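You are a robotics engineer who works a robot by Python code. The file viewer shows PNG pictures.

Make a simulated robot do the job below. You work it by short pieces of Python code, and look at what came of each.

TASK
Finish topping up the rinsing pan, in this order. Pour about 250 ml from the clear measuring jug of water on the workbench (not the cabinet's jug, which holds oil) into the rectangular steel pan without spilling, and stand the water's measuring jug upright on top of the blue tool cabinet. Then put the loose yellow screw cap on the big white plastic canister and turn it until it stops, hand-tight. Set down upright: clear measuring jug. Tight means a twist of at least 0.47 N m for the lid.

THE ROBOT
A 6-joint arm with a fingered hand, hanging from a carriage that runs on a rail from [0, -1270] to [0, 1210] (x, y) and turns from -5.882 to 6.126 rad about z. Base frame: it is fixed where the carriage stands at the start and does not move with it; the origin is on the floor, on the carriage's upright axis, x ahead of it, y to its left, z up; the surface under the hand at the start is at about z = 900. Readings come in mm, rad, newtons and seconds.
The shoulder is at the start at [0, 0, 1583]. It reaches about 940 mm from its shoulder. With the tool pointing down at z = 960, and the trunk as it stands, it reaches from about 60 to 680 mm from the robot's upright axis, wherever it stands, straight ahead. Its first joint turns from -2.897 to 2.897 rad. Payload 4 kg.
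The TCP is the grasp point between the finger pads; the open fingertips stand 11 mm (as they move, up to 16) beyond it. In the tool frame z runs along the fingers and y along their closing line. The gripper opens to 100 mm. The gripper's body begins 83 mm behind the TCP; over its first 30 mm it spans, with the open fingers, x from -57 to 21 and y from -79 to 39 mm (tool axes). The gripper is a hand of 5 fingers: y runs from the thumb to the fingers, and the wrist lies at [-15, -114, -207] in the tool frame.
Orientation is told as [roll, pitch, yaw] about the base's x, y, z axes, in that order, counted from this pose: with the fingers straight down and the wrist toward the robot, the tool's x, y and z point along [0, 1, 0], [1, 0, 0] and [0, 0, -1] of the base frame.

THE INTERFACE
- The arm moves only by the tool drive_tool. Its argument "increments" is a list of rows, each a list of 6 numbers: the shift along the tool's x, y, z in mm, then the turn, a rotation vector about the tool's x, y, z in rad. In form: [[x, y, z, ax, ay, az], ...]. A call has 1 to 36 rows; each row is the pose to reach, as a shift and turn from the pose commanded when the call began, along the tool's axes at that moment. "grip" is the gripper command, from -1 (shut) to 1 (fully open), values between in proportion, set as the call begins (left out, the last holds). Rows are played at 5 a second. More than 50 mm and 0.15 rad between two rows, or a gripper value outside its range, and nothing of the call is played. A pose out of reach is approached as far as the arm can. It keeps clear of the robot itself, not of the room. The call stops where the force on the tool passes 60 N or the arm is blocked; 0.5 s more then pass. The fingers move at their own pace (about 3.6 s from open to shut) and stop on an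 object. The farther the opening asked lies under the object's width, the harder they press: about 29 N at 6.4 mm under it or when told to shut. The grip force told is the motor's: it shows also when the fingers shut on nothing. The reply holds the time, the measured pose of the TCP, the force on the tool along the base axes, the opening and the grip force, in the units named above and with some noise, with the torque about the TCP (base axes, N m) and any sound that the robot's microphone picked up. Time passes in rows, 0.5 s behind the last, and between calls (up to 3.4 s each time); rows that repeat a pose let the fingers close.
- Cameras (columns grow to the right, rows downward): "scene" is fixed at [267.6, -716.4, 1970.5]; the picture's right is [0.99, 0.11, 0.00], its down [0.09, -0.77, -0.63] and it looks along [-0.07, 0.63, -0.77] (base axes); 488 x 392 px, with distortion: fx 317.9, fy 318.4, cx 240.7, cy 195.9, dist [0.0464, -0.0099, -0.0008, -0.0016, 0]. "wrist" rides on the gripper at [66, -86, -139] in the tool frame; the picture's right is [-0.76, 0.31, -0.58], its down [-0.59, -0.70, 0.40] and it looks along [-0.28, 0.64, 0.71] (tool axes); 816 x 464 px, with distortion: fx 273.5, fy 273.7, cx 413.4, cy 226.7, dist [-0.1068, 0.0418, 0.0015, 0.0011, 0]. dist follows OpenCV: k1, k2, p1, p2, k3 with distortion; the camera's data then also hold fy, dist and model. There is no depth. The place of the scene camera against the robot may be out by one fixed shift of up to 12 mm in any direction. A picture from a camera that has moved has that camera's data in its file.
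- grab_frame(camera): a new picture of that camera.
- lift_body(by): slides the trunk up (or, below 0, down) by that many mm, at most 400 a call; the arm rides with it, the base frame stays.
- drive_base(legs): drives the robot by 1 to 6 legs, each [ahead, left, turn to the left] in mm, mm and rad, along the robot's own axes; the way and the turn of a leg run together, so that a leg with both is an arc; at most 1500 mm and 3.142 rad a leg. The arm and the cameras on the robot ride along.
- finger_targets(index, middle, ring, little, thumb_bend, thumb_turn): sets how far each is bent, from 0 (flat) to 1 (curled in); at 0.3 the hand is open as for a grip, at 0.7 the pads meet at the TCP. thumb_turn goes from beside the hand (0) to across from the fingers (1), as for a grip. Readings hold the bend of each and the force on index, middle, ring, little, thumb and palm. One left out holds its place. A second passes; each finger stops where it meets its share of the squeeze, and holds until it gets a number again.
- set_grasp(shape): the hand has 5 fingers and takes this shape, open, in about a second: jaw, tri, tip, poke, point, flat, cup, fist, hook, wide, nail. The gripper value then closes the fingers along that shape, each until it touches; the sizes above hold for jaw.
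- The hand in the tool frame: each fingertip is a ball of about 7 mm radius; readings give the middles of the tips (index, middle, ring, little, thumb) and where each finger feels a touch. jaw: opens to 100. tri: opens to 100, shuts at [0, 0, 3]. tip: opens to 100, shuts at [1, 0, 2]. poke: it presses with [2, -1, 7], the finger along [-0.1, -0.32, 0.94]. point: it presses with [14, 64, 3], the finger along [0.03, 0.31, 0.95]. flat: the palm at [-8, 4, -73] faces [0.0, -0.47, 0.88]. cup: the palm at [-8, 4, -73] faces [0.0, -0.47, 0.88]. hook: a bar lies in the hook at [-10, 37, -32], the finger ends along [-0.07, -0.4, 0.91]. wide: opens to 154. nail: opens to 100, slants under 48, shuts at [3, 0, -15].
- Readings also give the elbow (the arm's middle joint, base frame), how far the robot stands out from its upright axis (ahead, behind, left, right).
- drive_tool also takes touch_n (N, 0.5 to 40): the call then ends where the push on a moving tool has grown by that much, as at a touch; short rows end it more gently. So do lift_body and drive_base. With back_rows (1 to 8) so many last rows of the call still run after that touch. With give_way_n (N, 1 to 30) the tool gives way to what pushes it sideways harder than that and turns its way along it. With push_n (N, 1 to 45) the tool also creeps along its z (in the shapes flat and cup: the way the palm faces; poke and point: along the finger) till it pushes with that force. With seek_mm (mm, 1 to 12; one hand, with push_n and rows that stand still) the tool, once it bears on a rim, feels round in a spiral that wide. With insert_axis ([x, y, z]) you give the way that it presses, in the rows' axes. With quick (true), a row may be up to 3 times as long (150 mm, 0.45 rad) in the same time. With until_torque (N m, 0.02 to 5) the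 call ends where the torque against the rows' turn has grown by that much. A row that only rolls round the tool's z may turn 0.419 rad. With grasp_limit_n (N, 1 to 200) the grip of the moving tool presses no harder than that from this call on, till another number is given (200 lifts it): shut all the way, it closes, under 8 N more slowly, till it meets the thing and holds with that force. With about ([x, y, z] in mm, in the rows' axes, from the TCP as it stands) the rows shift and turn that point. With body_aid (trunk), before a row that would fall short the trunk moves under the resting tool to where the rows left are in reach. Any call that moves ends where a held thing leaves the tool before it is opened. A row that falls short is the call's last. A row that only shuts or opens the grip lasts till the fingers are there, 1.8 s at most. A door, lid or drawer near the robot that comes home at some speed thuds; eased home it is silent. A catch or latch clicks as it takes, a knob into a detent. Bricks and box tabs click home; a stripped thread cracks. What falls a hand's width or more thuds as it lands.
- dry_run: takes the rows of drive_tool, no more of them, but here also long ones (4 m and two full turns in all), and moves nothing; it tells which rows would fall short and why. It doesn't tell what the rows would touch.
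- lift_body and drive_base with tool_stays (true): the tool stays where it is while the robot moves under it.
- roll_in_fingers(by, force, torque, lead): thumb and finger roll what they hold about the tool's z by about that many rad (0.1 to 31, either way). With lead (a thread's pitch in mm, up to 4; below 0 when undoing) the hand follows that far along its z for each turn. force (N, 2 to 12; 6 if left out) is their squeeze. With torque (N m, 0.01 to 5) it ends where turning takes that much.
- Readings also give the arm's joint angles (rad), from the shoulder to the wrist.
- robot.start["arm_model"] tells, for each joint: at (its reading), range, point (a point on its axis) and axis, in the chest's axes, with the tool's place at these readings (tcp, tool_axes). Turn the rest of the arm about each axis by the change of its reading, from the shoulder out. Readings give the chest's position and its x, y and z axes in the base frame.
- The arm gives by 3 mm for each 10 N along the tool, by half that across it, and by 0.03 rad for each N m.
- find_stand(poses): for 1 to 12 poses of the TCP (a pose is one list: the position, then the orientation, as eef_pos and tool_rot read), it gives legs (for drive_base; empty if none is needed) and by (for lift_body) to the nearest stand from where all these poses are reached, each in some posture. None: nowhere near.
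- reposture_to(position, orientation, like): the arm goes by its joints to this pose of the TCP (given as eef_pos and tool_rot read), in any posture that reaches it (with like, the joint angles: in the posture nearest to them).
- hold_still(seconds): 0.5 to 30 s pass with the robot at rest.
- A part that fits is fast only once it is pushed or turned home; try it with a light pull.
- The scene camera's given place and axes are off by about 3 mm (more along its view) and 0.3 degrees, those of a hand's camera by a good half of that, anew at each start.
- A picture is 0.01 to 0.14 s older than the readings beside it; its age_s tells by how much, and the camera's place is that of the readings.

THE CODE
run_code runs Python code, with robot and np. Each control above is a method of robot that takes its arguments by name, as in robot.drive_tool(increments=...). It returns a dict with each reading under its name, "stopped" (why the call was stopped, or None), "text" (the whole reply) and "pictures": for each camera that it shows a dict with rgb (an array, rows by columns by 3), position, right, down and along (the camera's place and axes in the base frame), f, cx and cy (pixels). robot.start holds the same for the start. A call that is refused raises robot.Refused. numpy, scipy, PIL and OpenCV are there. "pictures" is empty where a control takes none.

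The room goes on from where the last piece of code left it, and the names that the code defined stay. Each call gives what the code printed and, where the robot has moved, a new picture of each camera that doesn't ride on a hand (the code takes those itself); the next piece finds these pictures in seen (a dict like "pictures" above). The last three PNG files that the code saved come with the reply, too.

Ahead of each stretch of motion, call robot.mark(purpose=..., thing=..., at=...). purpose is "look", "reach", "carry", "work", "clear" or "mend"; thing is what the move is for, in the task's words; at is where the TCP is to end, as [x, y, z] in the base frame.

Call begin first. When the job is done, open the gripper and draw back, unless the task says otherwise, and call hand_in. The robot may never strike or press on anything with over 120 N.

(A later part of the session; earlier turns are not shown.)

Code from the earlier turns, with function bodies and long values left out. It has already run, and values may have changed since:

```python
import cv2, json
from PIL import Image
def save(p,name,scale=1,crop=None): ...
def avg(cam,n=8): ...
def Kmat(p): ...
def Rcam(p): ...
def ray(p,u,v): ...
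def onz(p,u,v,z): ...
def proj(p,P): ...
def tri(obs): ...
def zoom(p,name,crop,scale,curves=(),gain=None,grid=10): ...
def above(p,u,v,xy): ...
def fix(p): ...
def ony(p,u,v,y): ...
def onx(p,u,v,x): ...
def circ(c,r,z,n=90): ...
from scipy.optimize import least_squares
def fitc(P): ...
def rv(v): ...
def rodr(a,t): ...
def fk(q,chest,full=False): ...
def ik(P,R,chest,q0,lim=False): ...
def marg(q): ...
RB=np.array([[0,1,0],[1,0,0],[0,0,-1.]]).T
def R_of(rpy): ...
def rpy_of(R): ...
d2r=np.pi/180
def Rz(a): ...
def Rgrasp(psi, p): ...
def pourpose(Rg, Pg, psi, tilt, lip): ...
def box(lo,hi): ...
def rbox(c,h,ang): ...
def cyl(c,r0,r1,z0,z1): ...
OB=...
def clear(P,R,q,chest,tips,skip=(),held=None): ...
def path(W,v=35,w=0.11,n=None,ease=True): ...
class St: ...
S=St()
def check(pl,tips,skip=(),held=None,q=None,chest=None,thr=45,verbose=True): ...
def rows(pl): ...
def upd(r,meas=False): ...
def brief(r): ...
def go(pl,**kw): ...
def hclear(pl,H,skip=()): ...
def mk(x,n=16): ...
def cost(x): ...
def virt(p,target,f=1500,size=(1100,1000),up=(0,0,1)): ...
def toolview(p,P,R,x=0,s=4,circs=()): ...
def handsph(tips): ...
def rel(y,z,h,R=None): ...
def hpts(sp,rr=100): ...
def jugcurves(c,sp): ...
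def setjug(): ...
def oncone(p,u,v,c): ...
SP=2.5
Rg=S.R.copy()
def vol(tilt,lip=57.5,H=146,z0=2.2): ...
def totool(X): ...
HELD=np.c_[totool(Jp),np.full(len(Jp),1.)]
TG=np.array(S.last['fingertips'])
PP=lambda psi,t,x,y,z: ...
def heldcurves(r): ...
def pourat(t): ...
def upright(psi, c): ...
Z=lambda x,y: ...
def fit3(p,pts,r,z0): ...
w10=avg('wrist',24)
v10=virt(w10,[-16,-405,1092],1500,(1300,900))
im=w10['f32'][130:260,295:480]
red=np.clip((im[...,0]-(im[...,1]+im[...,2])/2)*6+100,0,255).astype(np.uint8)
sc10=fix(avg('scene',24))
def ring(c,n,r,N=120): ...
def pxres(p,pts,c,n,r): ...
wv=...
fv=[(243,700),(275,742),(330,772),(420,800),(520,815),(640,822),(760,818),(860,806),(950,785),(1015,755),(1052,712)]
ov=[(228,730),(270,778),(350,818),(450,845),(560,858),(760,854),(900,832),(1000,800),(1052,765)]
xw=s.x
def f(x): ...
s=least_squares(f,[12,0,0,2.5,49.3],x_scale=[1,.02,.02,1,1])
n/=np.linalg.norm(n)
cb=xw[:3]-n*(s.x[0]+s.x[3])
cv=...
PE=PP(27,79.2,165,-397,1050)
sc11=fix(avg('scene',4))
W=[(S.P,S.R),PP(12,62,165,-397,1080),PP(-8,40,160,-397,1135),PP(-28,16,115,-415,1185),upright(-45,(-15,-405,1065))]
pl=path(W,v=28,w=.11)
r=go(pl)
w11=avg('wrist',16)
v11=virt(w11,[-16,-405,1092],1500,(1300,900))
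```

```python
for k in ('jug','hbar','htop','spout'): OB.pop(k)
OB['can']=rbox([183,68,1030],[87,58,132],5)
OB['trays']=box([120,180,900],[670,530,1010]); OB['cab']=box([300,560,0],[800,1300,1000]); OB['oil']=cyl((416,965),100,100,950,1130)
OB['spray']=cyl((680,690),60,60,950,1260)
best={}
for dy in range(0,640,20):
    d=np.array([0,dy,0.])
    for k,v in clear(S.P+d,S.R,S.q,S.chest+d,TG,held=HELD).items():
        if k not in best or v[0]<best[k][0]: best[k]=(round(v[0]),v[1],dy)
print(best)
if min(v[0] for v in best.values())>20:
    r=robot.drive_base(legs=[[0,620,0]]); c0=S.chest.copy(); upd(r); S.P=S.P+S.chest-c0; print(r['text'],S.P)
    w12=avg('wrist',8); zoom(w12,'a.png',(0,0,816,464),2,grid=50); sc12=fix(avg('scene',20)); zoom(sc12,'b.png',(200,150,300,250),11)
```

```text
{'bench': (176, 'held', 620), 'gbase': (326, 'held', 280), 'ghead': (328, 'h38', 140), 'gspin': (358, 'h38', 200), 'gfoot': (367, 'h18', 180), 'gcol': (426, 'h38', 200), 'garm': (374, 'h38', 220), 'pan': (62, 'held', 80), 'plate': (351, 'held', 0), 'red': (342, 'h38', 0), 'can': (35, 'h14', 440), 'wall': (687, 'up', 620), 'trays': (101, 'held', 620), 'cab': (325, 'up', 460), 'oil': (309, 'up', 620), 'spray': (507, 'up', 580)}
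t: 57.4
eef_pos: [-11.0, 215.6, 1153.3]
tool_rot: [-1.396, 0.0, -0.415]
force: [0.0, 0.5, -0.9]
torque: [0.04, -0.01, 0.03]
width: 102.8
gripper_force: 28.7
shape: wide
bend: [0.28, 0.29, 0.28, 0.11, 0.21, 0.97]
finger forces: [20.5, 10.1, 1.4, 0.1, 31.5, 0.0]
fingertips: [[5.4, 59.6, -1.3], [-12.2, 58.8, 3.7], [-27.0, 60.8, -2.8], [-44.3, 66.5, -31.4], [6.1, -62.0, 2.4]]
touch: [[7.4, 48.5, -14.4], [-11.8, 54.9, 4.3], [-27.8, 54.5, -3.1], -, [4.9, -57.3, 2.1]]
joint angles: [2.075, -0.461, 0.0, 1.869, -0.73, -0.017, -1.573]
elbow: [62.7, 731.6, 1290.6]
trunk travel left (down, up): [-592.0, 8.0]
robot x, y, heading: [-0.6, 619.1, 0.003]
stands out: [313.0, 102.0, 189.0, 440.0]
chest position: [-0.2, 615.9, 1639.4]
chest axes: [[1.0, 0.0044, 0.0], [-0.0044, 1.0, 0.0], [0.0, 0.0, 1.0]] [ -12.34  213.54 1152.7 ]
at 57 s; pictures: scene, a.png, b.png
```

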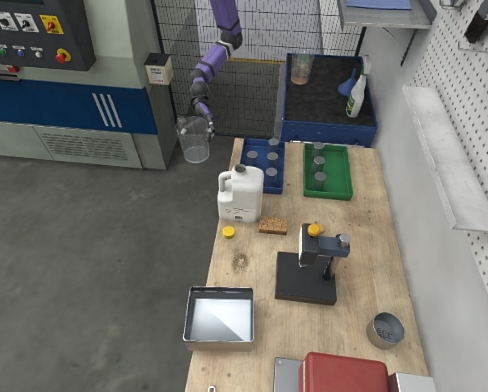

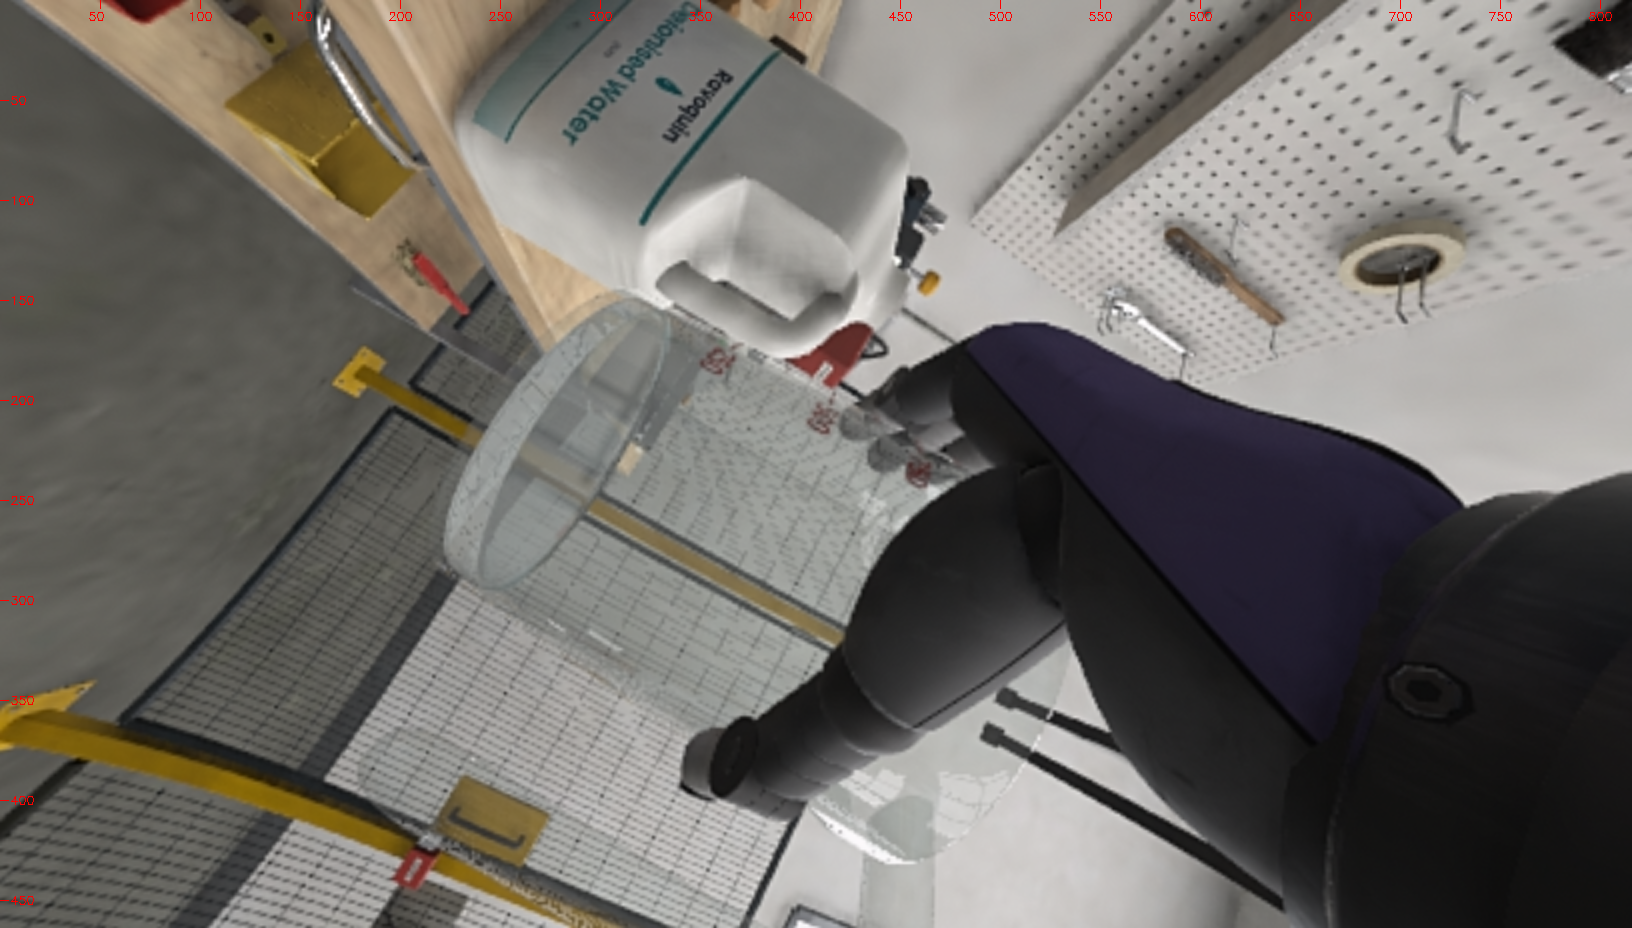

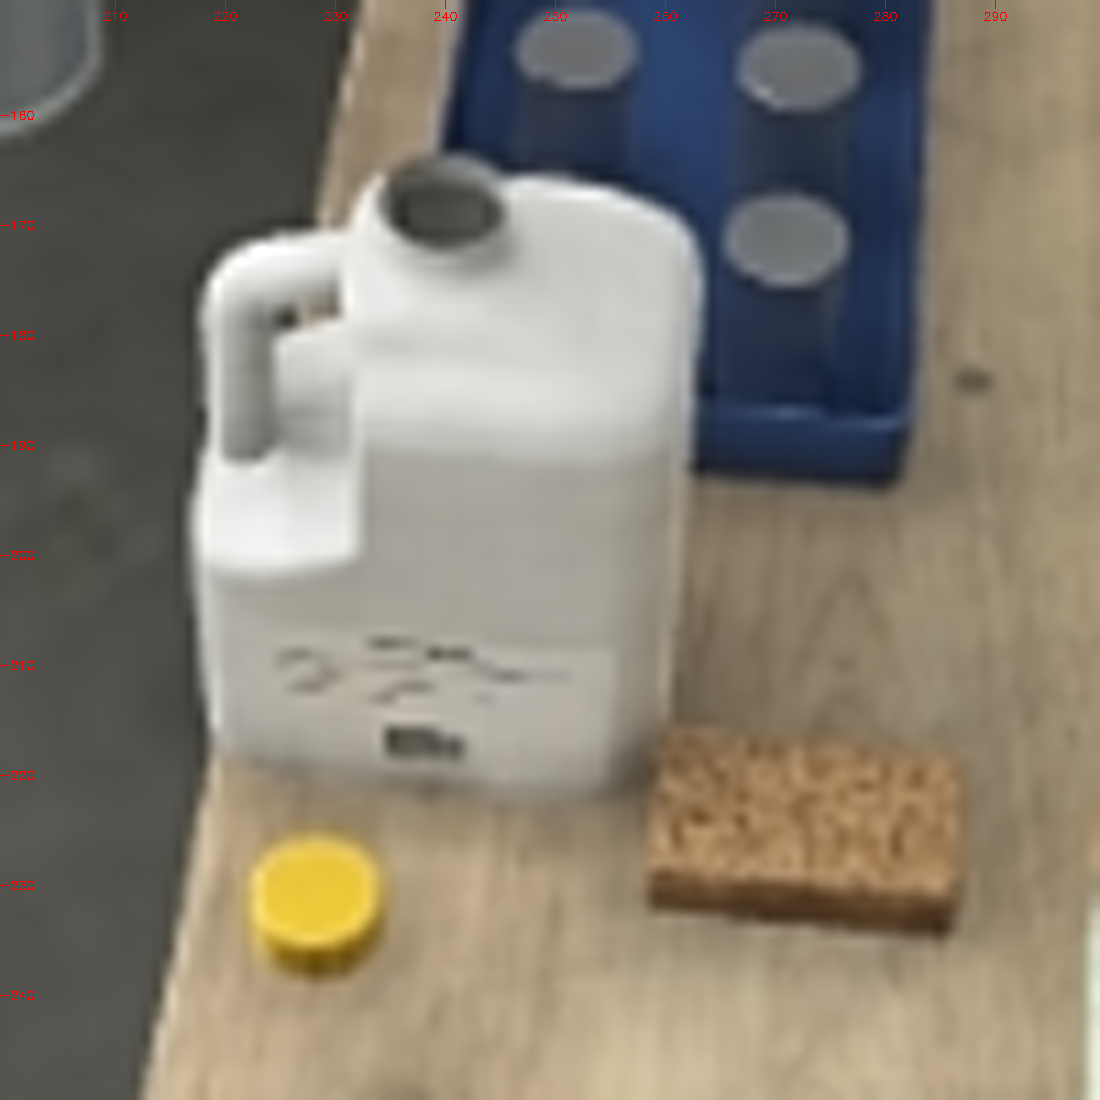

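```python
upd(r,meas=True)
print('neck',tri([(sc12,239.7,167.8),(w12,451,146)]))
v12=virt(w12,[180,70,1120],2200,(1200,900)); zoom(v12,'c.png',(0,0,1200,900),1,grid=50,gain=1.5)
# jug in the hand, from the fit in the wrist picture
r10P=np.array([-12.4,-402.6,1152.7]); r10R=R_of([-1.396,0.003,-0.415])
nb=np.array([-1.3,0.9,57.3]);nb/=np.linalg.norm(nb)
CB=r10R.T@(cb-r10P); NB=r10R.T@nb; print(CB,NB)
def upright2(psi,c):
    R=Rz(psi-SP)@Rg; n=R@NB; ax=np.cross(n,[0,0,1]); R=rv(ax)@R
    return np.array(c,float)-R@CB,R
W=[(S.P,S.R),upright2(-20,(190,290,1075)),upright2(12,(370,480,1075)),upright2(45,(445,730,1045))]
pl=path(W,v=42,w=.12)
check(pl,TG,held=HELD,thr=70)
t=robot.dry_run(increments=rows(pl))['text'];print(t, np.linalg.norm(np.diff([p for p,_ in pl],axis=0),axis=1).max())
if 'every row' in t:
    r=go(pl); brief(r)
    w13=avg('wrist',8); zoom(w13,'a.png',(0,0,816,464),2,grid=50); sc13=fix(avg('scene',10)); zoom(sc13,'b.png',(230,20,390,160),7)
```

```text
neck (array([ 182.46,   75.43, 1153.28]), [np.float64(4.73137126779508), np.float64(4.731371267795093)])
[88.37  0.59 23.19] [-0.98 -0.03 -0.18]
rows 20 joint margin 0.56 max dq 0.24 q end [-0.53 -0.33  1.75  0.3  -0.02 -1.44] {'can': (62, 'held', 2), 'trays': (61, 'held', 2), 'cab': (46, 'held', 19), 'oil': (65, 'h18', 19)}
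every row is in reach
fingertips at the last pose, as now bent (base frame): [[462.0, 788.0, 1128.0], [468.0, 786.0, 1145.0], [466.0, 789.0, 1161.0], [446.0, 806.0, 1183.0], [415.0, 677.0, 1131.0]] 44.53224417899791
{'stopped': None, 't': 61.9, 'eef_pos': [439.2, 733.1, 1134.7], 'tool_rot': [-1.394, 0.027, 1.154], 'force': [-0.4, -0.8, -3.0], 'torque': [0.01, 0.04, 0.01], 'width': 102.8, 'gripper_force': 29.3, 'finger forces': [20.7, 10.0, 1.2, 0.0, 31.5, 0.0], 'joint angles': [-0.517, -0.33, 0.0, 1.749, 0.284, -0.01, -1.443]}
at 62 s; pictures: scene, c.png, a.png, b.png
```

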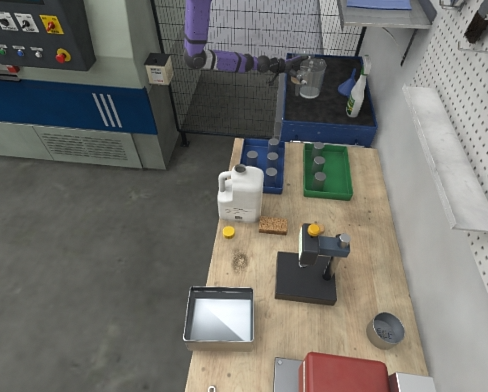

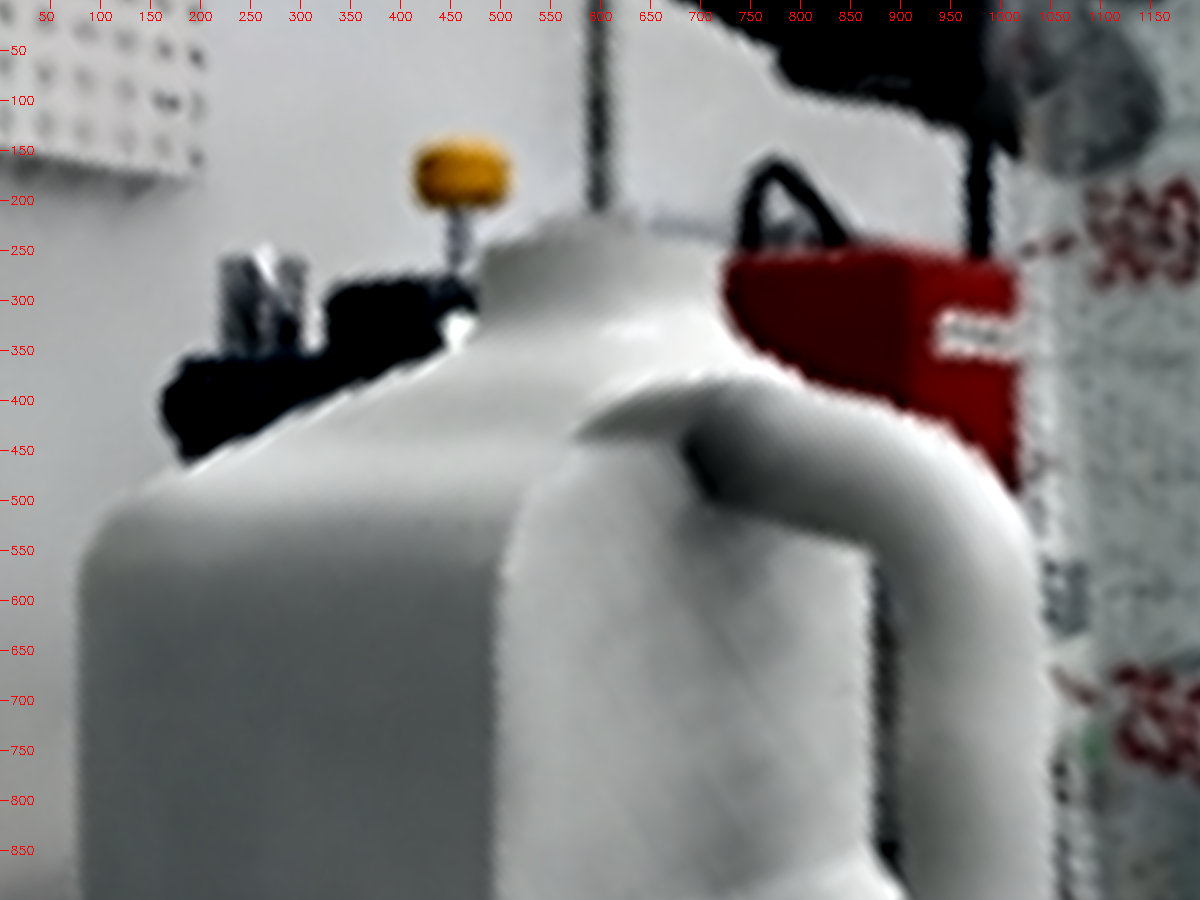

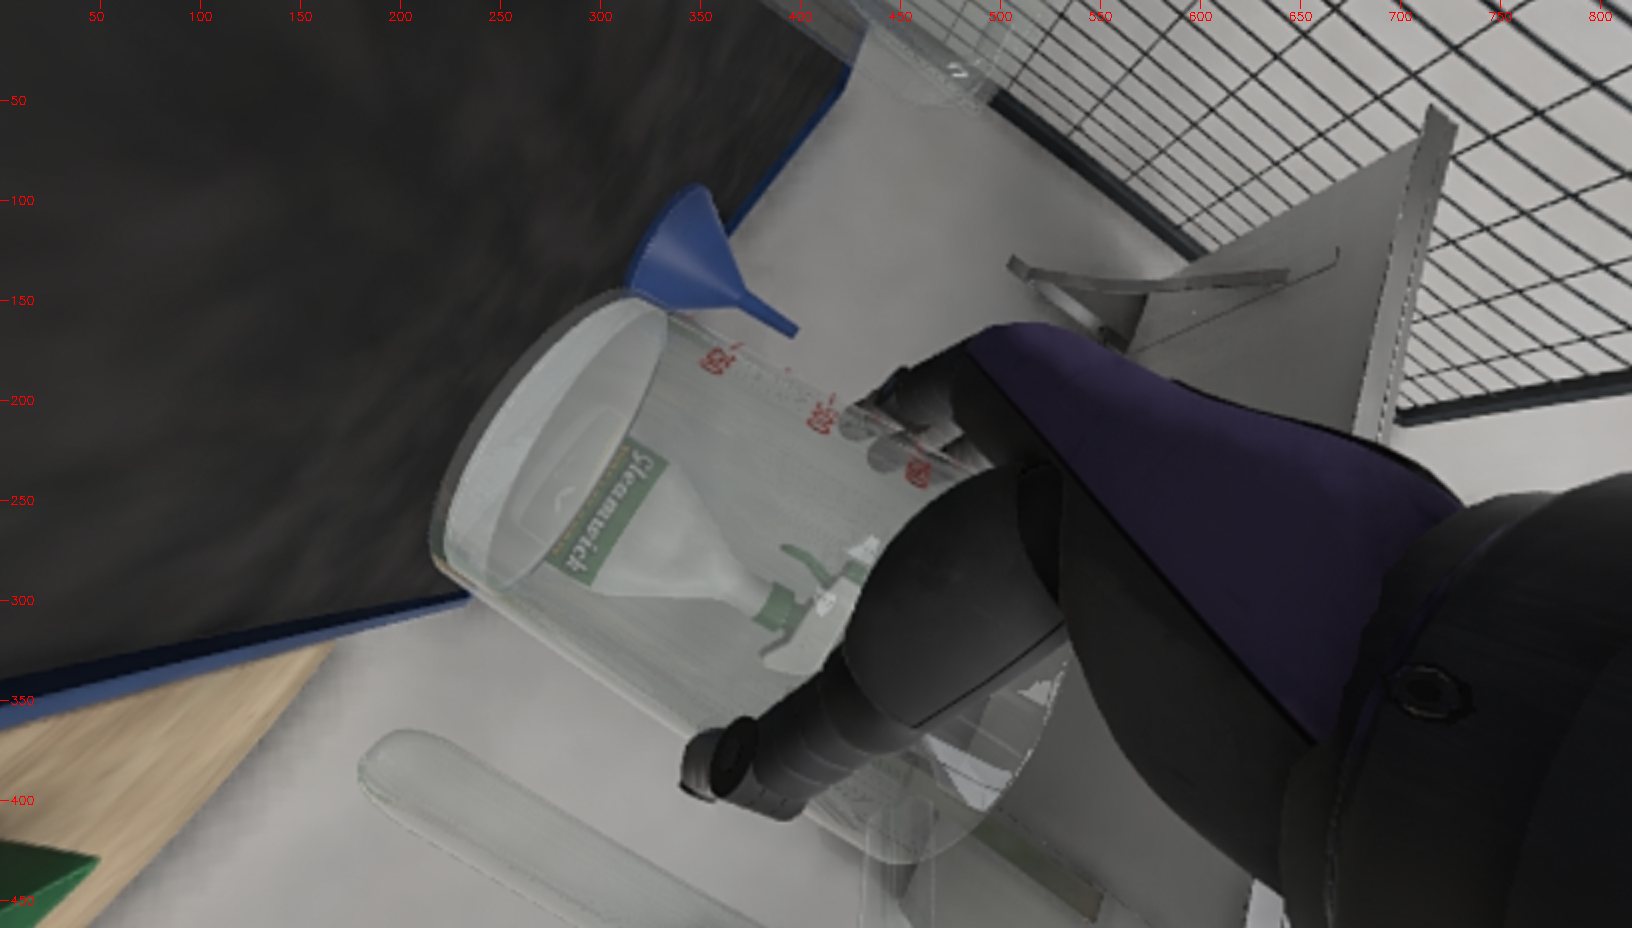

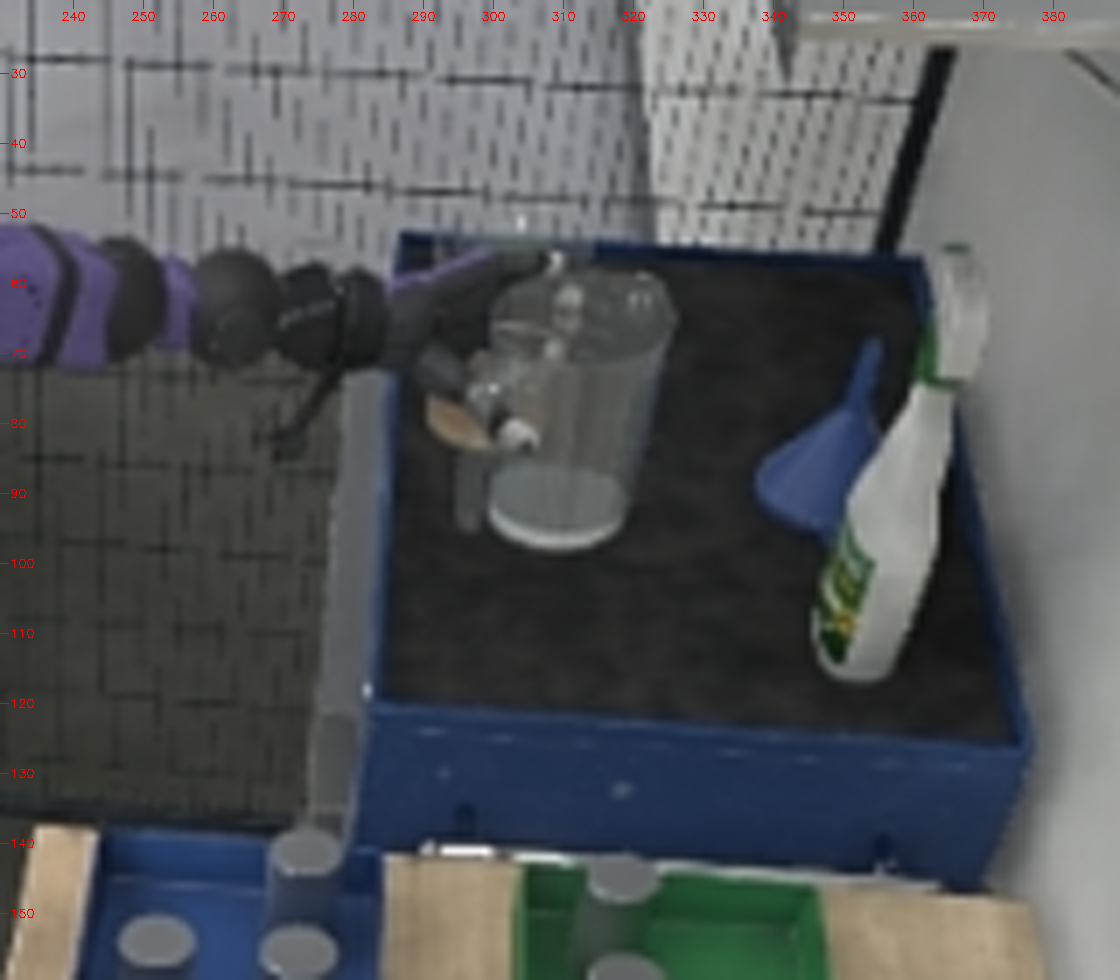

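```python
print('near back corner',tri([(sc13,376.5,126),(w13,235,300)]))
print('far back corner',tri([(sc13,361.5,56.3),(w13,423,45)]))
X,e=tri([(sc13,354.5,68),(w13,398,166)]); print('funnel tip',X,e)
for z in (970,980,990): print(z,[onz(w13,*t,z).round() for t in [(347,91),(325,120),(313,143),(0,339),(0,353),(0,364),(180,303)]],[onz(sc13,*t,z).round() for t in [(337.5,88),(345,95)]])
print(proj(sc13,[[445,730,1045]]),w13['position'])
```

```text
near back corner (array([787.14, 596.22, 973.15]), [np.float64(3.722190473661453), np.float64(3.722190473661589)])
far back corner (array([ 799.27, 1288.75,  966.84]), [np.float64(1.835697544599445), np.float64(1.835697544599352)])
funnel tip [ 686.07  917.9  1086.64] [np.float64(3.792043354166259), np.float64(3.792043354166302)]
970 [array([608., 932., 970.]), array([614., 879., 970.]), array([633., 849., 970.]), array([464., 607., 970.]), array([472., 597., 970.]), array([478., 590., 970.]), array([603., 608., 970.])] [array([627., 921., 970.]), array([662., 857., 970.])]
980 [array([581., 915., 980.]), array([586., 866., 980.]), array([604., 839., 980.]), array([449., 615., 980.]), array([456., 607., 980.]), array([462., 599., 980.]), array([577., 616., 980.])] [array([623., 904., 980.]), array([658., 841., 980.])]
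990 [array([554., 897., 990.]), array([559., 853., 990.]), array([576., 828., 990.]), array([433., 624., 990.]), array([440., 616., 990.]), array([445., 609., 990.]), array([550., 624., 990.])] [array([620., 888., 990.]), array([654., 826., 990.])]
[[307.12  93.76]] [ 268.3  714.3 1097.1]
at 62 s; pictures: none, as the robot has not moved
```

```python
OB['cab']=box([305,590,0],[800,1300,975]); OB['oil']=cyl((420,995),105,105,950,1130)
pl=path([(S.P,S.R),upright2(45,(448,732,976))],v=20)
check(pl+[upright2(45,(448,732,950))],TG,thr=70)
r=go(pl); brief(r)
pl=[upright2(45,(448,732,z)) for z in np.arange(973,940,-2.5)]
r=go(pl,touch_n=2.5); print(r['text'])
print(S.P+S.R@CB)
w14=avg('wrist',8); zoom(w14,'a.png',(0,0,816,464),2,grid=50)
```

```text
rows 7 joint margin 0.83 max dq 0.12 q end [-0.54 -0.22  1.34  0.31  0.26 -1.35] {'cab': (29, 'h3', 6)}
{'stopped': None, 't': 63.6, 'eef_pos': [443.5, 736.1, 1067.5], 'tool_rot': [-1.39, 0.03, 1.155], 'force': [-1.1, 0.0, -2.1], 'torque': [0.02, 0.02, -0.02], 'width': 102.8, 'gripper_force': 28.3, 'finger forces': [20.7, 10.1, 1.5, 0.0, 31.6, 0.1], 'joint angles': [-0.524, -0.253, 0.0, 1.47, 0.297, 0.176, -1.382]}
t: 65.7
eef_pos: [443.2, 736.4, 1051.3]
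tool_rot: [-1.388, 0.032, 1.155]
force: [0.8, 0.8, -0.7]
torque: [0.05, 0.04, 0.03]
width: 102.7
gripper_force: 29.1
shape: wide
bend: [0.28, 0.29, 0.28, 0.11, 0.21, 0.97]
finger forces: [20.3, 10.5, 1.4, 0.0, 31.4, 0.0]
fingertips: [[5.4, 59.6, -1.3], [-13.3, 59.7, 3.5], [-27.4, 60.7, -2.6], [-44.3, 66.5, -31.4], [5.0, -61.2, 1.8]]
touch: [[6.1, 48.1, -13.6], [-12.9, 54.8, 3.9], [-26.8, 51.0, -16.9], -, [4.7, -57.1, 1.7]]
joint angles: [-0.52, -0.234, 0.0, 1.403, 0.293, 0.22, -1.37]
elbow: [-40.4, 588.4, 1268.3]
joints allow a turn about the tool's z of: [0.524, -1.571]
trunk travel left (down, up): [-592.0, 8.0]
robot x, y, heading: [-0.6, 619.4, 0.003]
stands out: [483.0, 123.0, 199.0, 98.0]
chest position: [-0.2, 616.2, 1639.3]
chest axes: [[1.0, 0.0044, 0.0], [-0.0044, 1.0, 0.0], [0.0, 0.0, 1.0]]
stopped in row 8: the force on the tool changed by as much as was asked; the commanded pose now lies on the row's line, as far along as the tool got
[448.43 731.55 960.21]
at 66 s; pictures: scene, a.png
```

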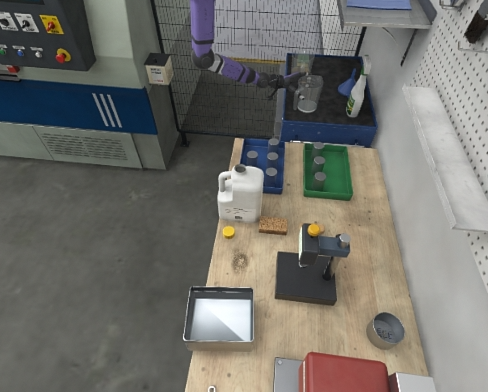

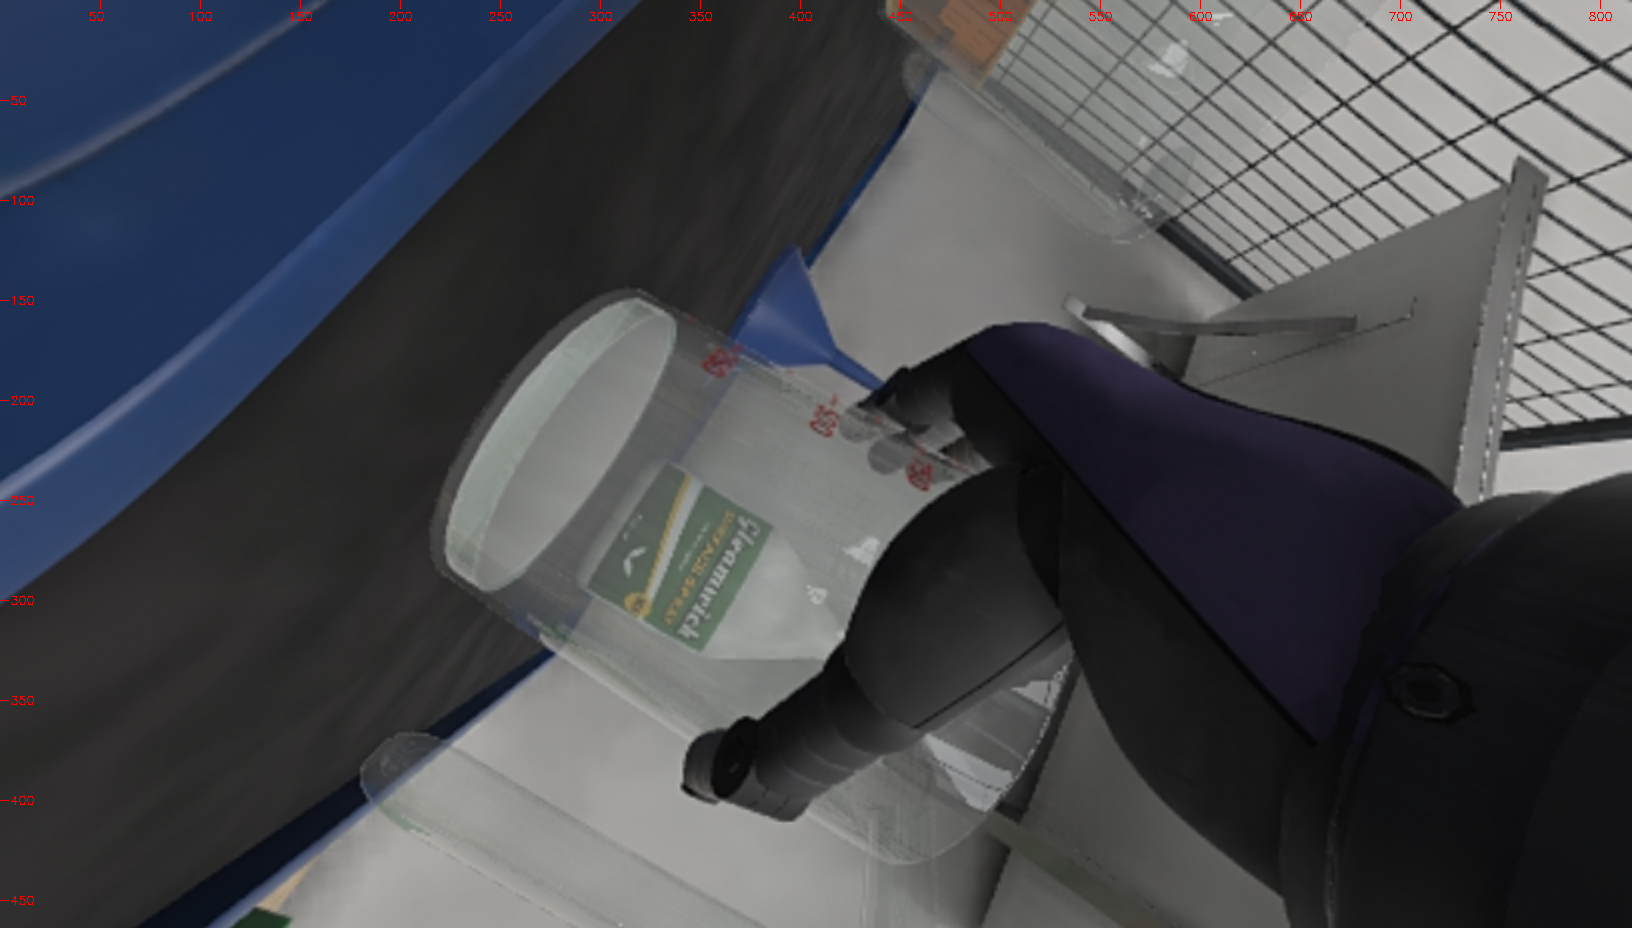

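```python
CAP=onz(sc12,228.2,230.6,919); print(CAP, onz(sc12,222.3,230.6,919),onz(sc12,234.1,230.6,919),onz(sc12,228.2,238,900),onz(sc12,228.2,235.7,919))
NECK=np.array([183,75,1153.])
Rd=lambda yaw:Rz(yaw)@RB
TT=np.array([[2,40,7],[-14,45,3],[-30,48,0],[-43,45,-21],[0,-40,8.]])
OB['can']=rbox([183,70,1015],[87,59,115],1); OB['cantop']=cyl(NECK,45,20,1130,1153); OB['cork']=box([258,-45,900],[372,25,930])
for cy in (-380,-440,-500):
  for cz in (1640,1590,1540):
    ch=np.array([0,cy,cz]); a=[];b=[]
    for yaw in (15,25,35):
        q,e=ik(np.r_[CAP[:2],920],Rd(yaw),ch,np.array([-1.6,.3,1.0,1.1,-.6,0])); a.append(marg(q) if e<1e-3 else -9)
    for yaw in (0,10,20,40,70,100,120,130,140):
        q,e=ik(NECK+[0,0,5],Rd(yaw),ch,np.array([-1.2,.5,1.6,(70-yaw)*d2r*1.1,-1.4,0])); b.append(marg(q) if e<1e-3 else -9)
    print(cy,cz,np.array(a),np.array(b))
for yaw in (15,25,35): check([(np.r_[CAP[:2],920],Rd(yaw))],TT,q=np.array([-1.6,.3,1.0,1.1,-.6,0]),chest=np.array([0,-440,1590]))
```

```text
[147.34 -47.29 919.  ] [124.37 -49.93 919.  ] [170.32 -44.65 919.  ] [149.86 -69.13 900.  ] [150.62 -70.44 919.  ]
-380 1640 [0.47 0.63 0.82] [-0.48 -0.4  -0.3  -0.01  0.67 -0.07 -0.28 -0.35 -0.41]
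-380 1590 [0.28 0.47 0.7 ] [-0.65 -0.59 -0.54 -0.42 -9.   -0.39 -0.49 -0.54 -0.58]
-380 1540 [0.04 0.26 0.52] [-0.78 -0.74 -0.72  0.15  0.37  0.08 -0.67 -0.69 -0.72]
-440 1640 [0.52 0.65 0.81] [-0.28 -0.22 -0.13  0.16  0.72  0.19 -0.05 -0.12 -0.16]
-440 1590 [0.33 0.49 0.69] [-0.47 -0.42 -0.35 -0.17  0.58 -0.12 -0.26 -0.31 -0.34]
-440 1540 [0.11 0.29 0.51] [-0.62 -0.58 -0.54 -0.49  0.44 -0.41 -0.46 -0.48 -0.5 ]
-500 1640 [0.6  0.69 0.83] [0.   0.01 0.08 0.35 0.79 0.46 0.21 0.16 0.17]
-500 1590 [0.41 0.54 0.71] [-0.19 -0.18 -0.12  0.09  0.65  0.2   0.01 -0.03 -0.03]
-500 1540 [0.2  0.36 0.55] [-0.36 -0.35 -0.31 -0.19 -9.   -0.08 -0.18 -0.21 -0.19]
rows 1 joint margin 0.33 max dq 0.33 q end [-1.66  0.1   1.25  1.14 -0.86  0.33] {'bench': (4, 'h43', 0), 'can': (32, 'h14', 0)}
rows 1 joint margin 0.49 max dq 0.35 q end [-1.61  0.03  1.35  0.97 -0.83  0.27] {'bench': (4, 'h43', 0), 'can': (29, 'h17', 0)}
rows 1 joint margin 0.69 max dq 0.43 q end [-1.55 -0.04  1.43  0.78 -0.81  0.21] {'bench': (4, 'h43', 0), 'can': (23, 'h18', 0)}
at 66 s; pictures: none, as the robot has not moved
```

```python
for cy in (-520,-540,-560):
    ch=np.array([0,cy,1640]); a=[];b=[]
    for yaw in (15,25,35):
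        q,e=ik(np.r_[CAP[:2],920],Rd(yaw),ch,np.array([-1.6,.3,1.0,1.1,-.6,0])); a.append(marg(q) if e<1e-3 else -9)
    for yaw in (-40,-20,0,20,40,70,100,120,140,160,180):
        q,e=ik(NECK+[0,0,5],Rd(yaw),ch,np.array([-1.2,.5,1.6,np.clip((70-yaw)*d2r*1.1,-1.2,1.2),-1.4,0])); b.append(marg(q) if e<1e-3 else -9)
    print(cy,np.array(a),np.array(b))
JP=S.P+S.R@CB; OB['jug']=cyl(JP,51,60,960,1106); OB['hbar']=rbox(JP+Rz(45)@np.array([-97,0,80]),[4,10,55],45)
robot.mark(purpose='clear',thing='clear measuring jug',at=[340,790,1055])
P=S.P+[0,0,-1]
r=go([(P,S.R)]*5,grip=0.64); print(r['text'])
tp=np.array(r['fingertips']); zh=S.R[:,2]*[1,1,0]; zh/=np.linalg.norm(zh); yh=S.R[:,1]
plr=path([(S.P,S.R),(S.P-25*zh+5*yh,S.R),(S.P-70*zh+10*yh+[0,0,5],S.R),(np.array([250,890,1085.]),Rgrasp(58,35)),(np.array([5,1040,1080.]),Rd(35))],v=40,w=.11)
check(plr,tp,thr=70); print(hclear(plr[:6],handsph(tp)))
w15=avg('wrist',8); zoom(w15,'a.png',(0,0,816,464),2,grid=50)
```

```text
-520 [0.54 0.72 0.84] [-9.   -9.    0.14  0.16  0.42  0.81  0.54  0.3   0.22 -9.   -9.  ]
-540 [0.28 0.59 0.76] [-9.   -9.   -9.    0.25  0.48  0.85  0.62  0.39 -9.   -9.   -9.  ]
-560 [-9.    0.37  0.61] [-9.   -9.   -9.    0.34  0.55  0.88  0.7   0.49 -9.   -9.   -9.  ]
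t: 67.2
eef_pos: [441.7, 735.5, 1050.7]
tool_rot: [-1.39, 0.032, 1.155]
force: [0.7, -0.7, -0.9]
mean force: [0.05, -0.05, -0.2]
torque: [0.02, 0.02, 0.04]
width: 125.9
gripper_force: 0.0
shape: wide
bend: [0.22, 0.23, 0.21, 0.08, 0.0, 1.0]
finger forces: [0.0, 0.1, 0.0, 0.0, 0.0, 0.0]
fingertips: [[6.4, 68.6, -7.6], [-11.3, 70.0, -4.1], [-27.2, 70.4, -7.5], [-44.4, 69.6, -33.2], [0.3, -72.2, -4.2]]
joint angles: [-0.524, -0.236, 0.0, 1.398, 0.298, 0.225, -1.368]
elbow: [-40.4, 588.4, 1268.3]
joints allow a turn about the tool's z of: [0.524, -1.571]
trunk travel left (down, up): [-592.0, 8.0]
robot x, y, heading: [-0.6, 619.4, 0.005]
stands out: [480.0, 124.0, 209.0, 98.0]
chest position: [-0.2, 616.2, 1639.4]
chest axes: [[1.0, 0.0044, 0.0], [-0.0044, 1.0, 0.0], [0.0, 0.0, 1.0]]
rows 18 joint margin -0.26 max dq 0.26 q end [-2.02  0.17  1.58  1.65 -0.93 -0.3 ] {'cab': (40, 'h3', 0), 'oil': (9, 'h32', 5), 'jug': (1, 'h42', 0), 'hbar': (11, 'h43', 1)}
[ 0.83 11.39 35.12 23.87 12.46  9.27]
at 67 s; pictures: scene, a.png
```

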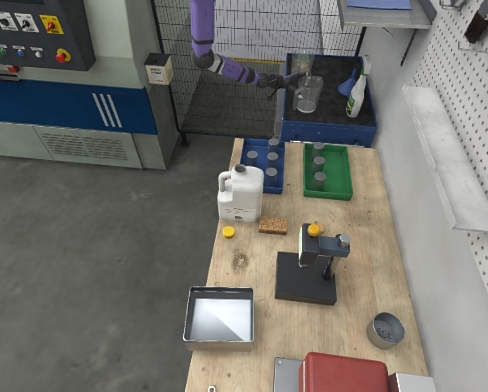

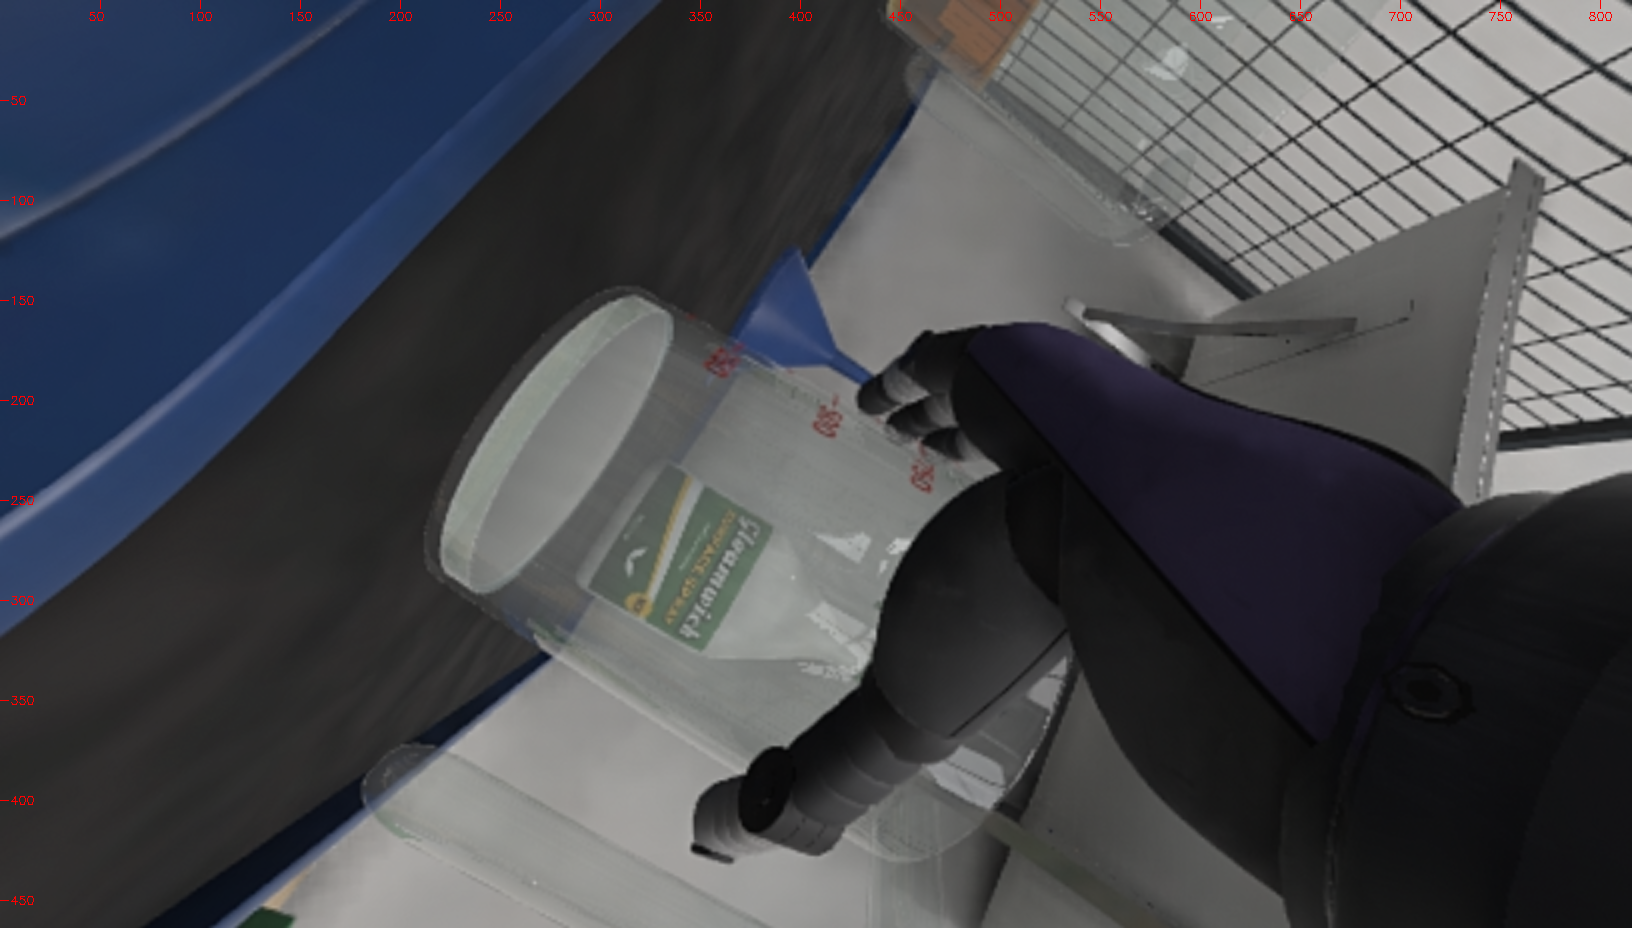

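```python
plr=path([(S.P,S.R),(S.P-25*zh+4*yh,S.R),(S.P-70*zh+6*yh+[0,0,3],S.R),(np.array([275,830,1052.]),Rgrasp(76,20)),(np.array([130,960,1035.]),Rgrasp(70,55)),(np.array([-25,1045,1015.]),Rd(55))],v=36,w=.11,n=20)
check(plr,tp,thr=70); c=hclear(plr[:8],handsph(tp)); print(c)
t=robot.dry_run(increments=rows(plr))['text'];print(t)
if 'every row' in t and c[1:].min()>4:
    robot.mark(purpose='clear',thing='clear measuring jug',at=[-25,1045,1015])
    r=go(plr); brief(r)
    w16=avg('wrist',8); zoom(w16,'a.png',(0,0,816,464),2,grid=50); sc16=fix(avg('scene',10)); zoom(sc16,'b.png',(170,0,390,160),6,grid=20)
```

```text
rows 20 joint margin 0.20 max dq 0.22 q end [-2.    0.    1.54  1.01 -0.91  0.04] {'cab': (40, 'h3', 0), 'oil': (35, 'h32', 4), 'jug': (1, 'h42', 0), 'hbar': (10, 'h43', 1)}
[ 0.61 10.23 26.78 36.78 34.68 39.63 49.61 61.07]
every row is in reach
fingertips at the last pose, as now bent (base frame): [[10.0, 1105.0, 1022.0], [24.0, 1096.0, 1018.0], [38.0, 1087.0, 1022.0], [51.0, 1076.0, 1047.0], [-66.0, 986.0, 1018.0]]
{'stopped': None, 't': 71.7, 'eef_pos': [-25.9, 1045.5, 1013.6], 'tool_rot': [-0.001, -0.002, 0.956], 'force': [0.9, -0.7, 0.1], 'torque': [0.02, 0.03, 0.05], 'width': 125.9, 'gripper_force': 0.1, 'finger forces': [0.1, 0.0, 0.0, 0.0, 0.1, 0.0], 'joint angles': [-2.005, 0.007, 0.0, 1.529, 1.016, -0.906, 0.051]}
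at 72 s; pictures: scene, a.png, b.png
```

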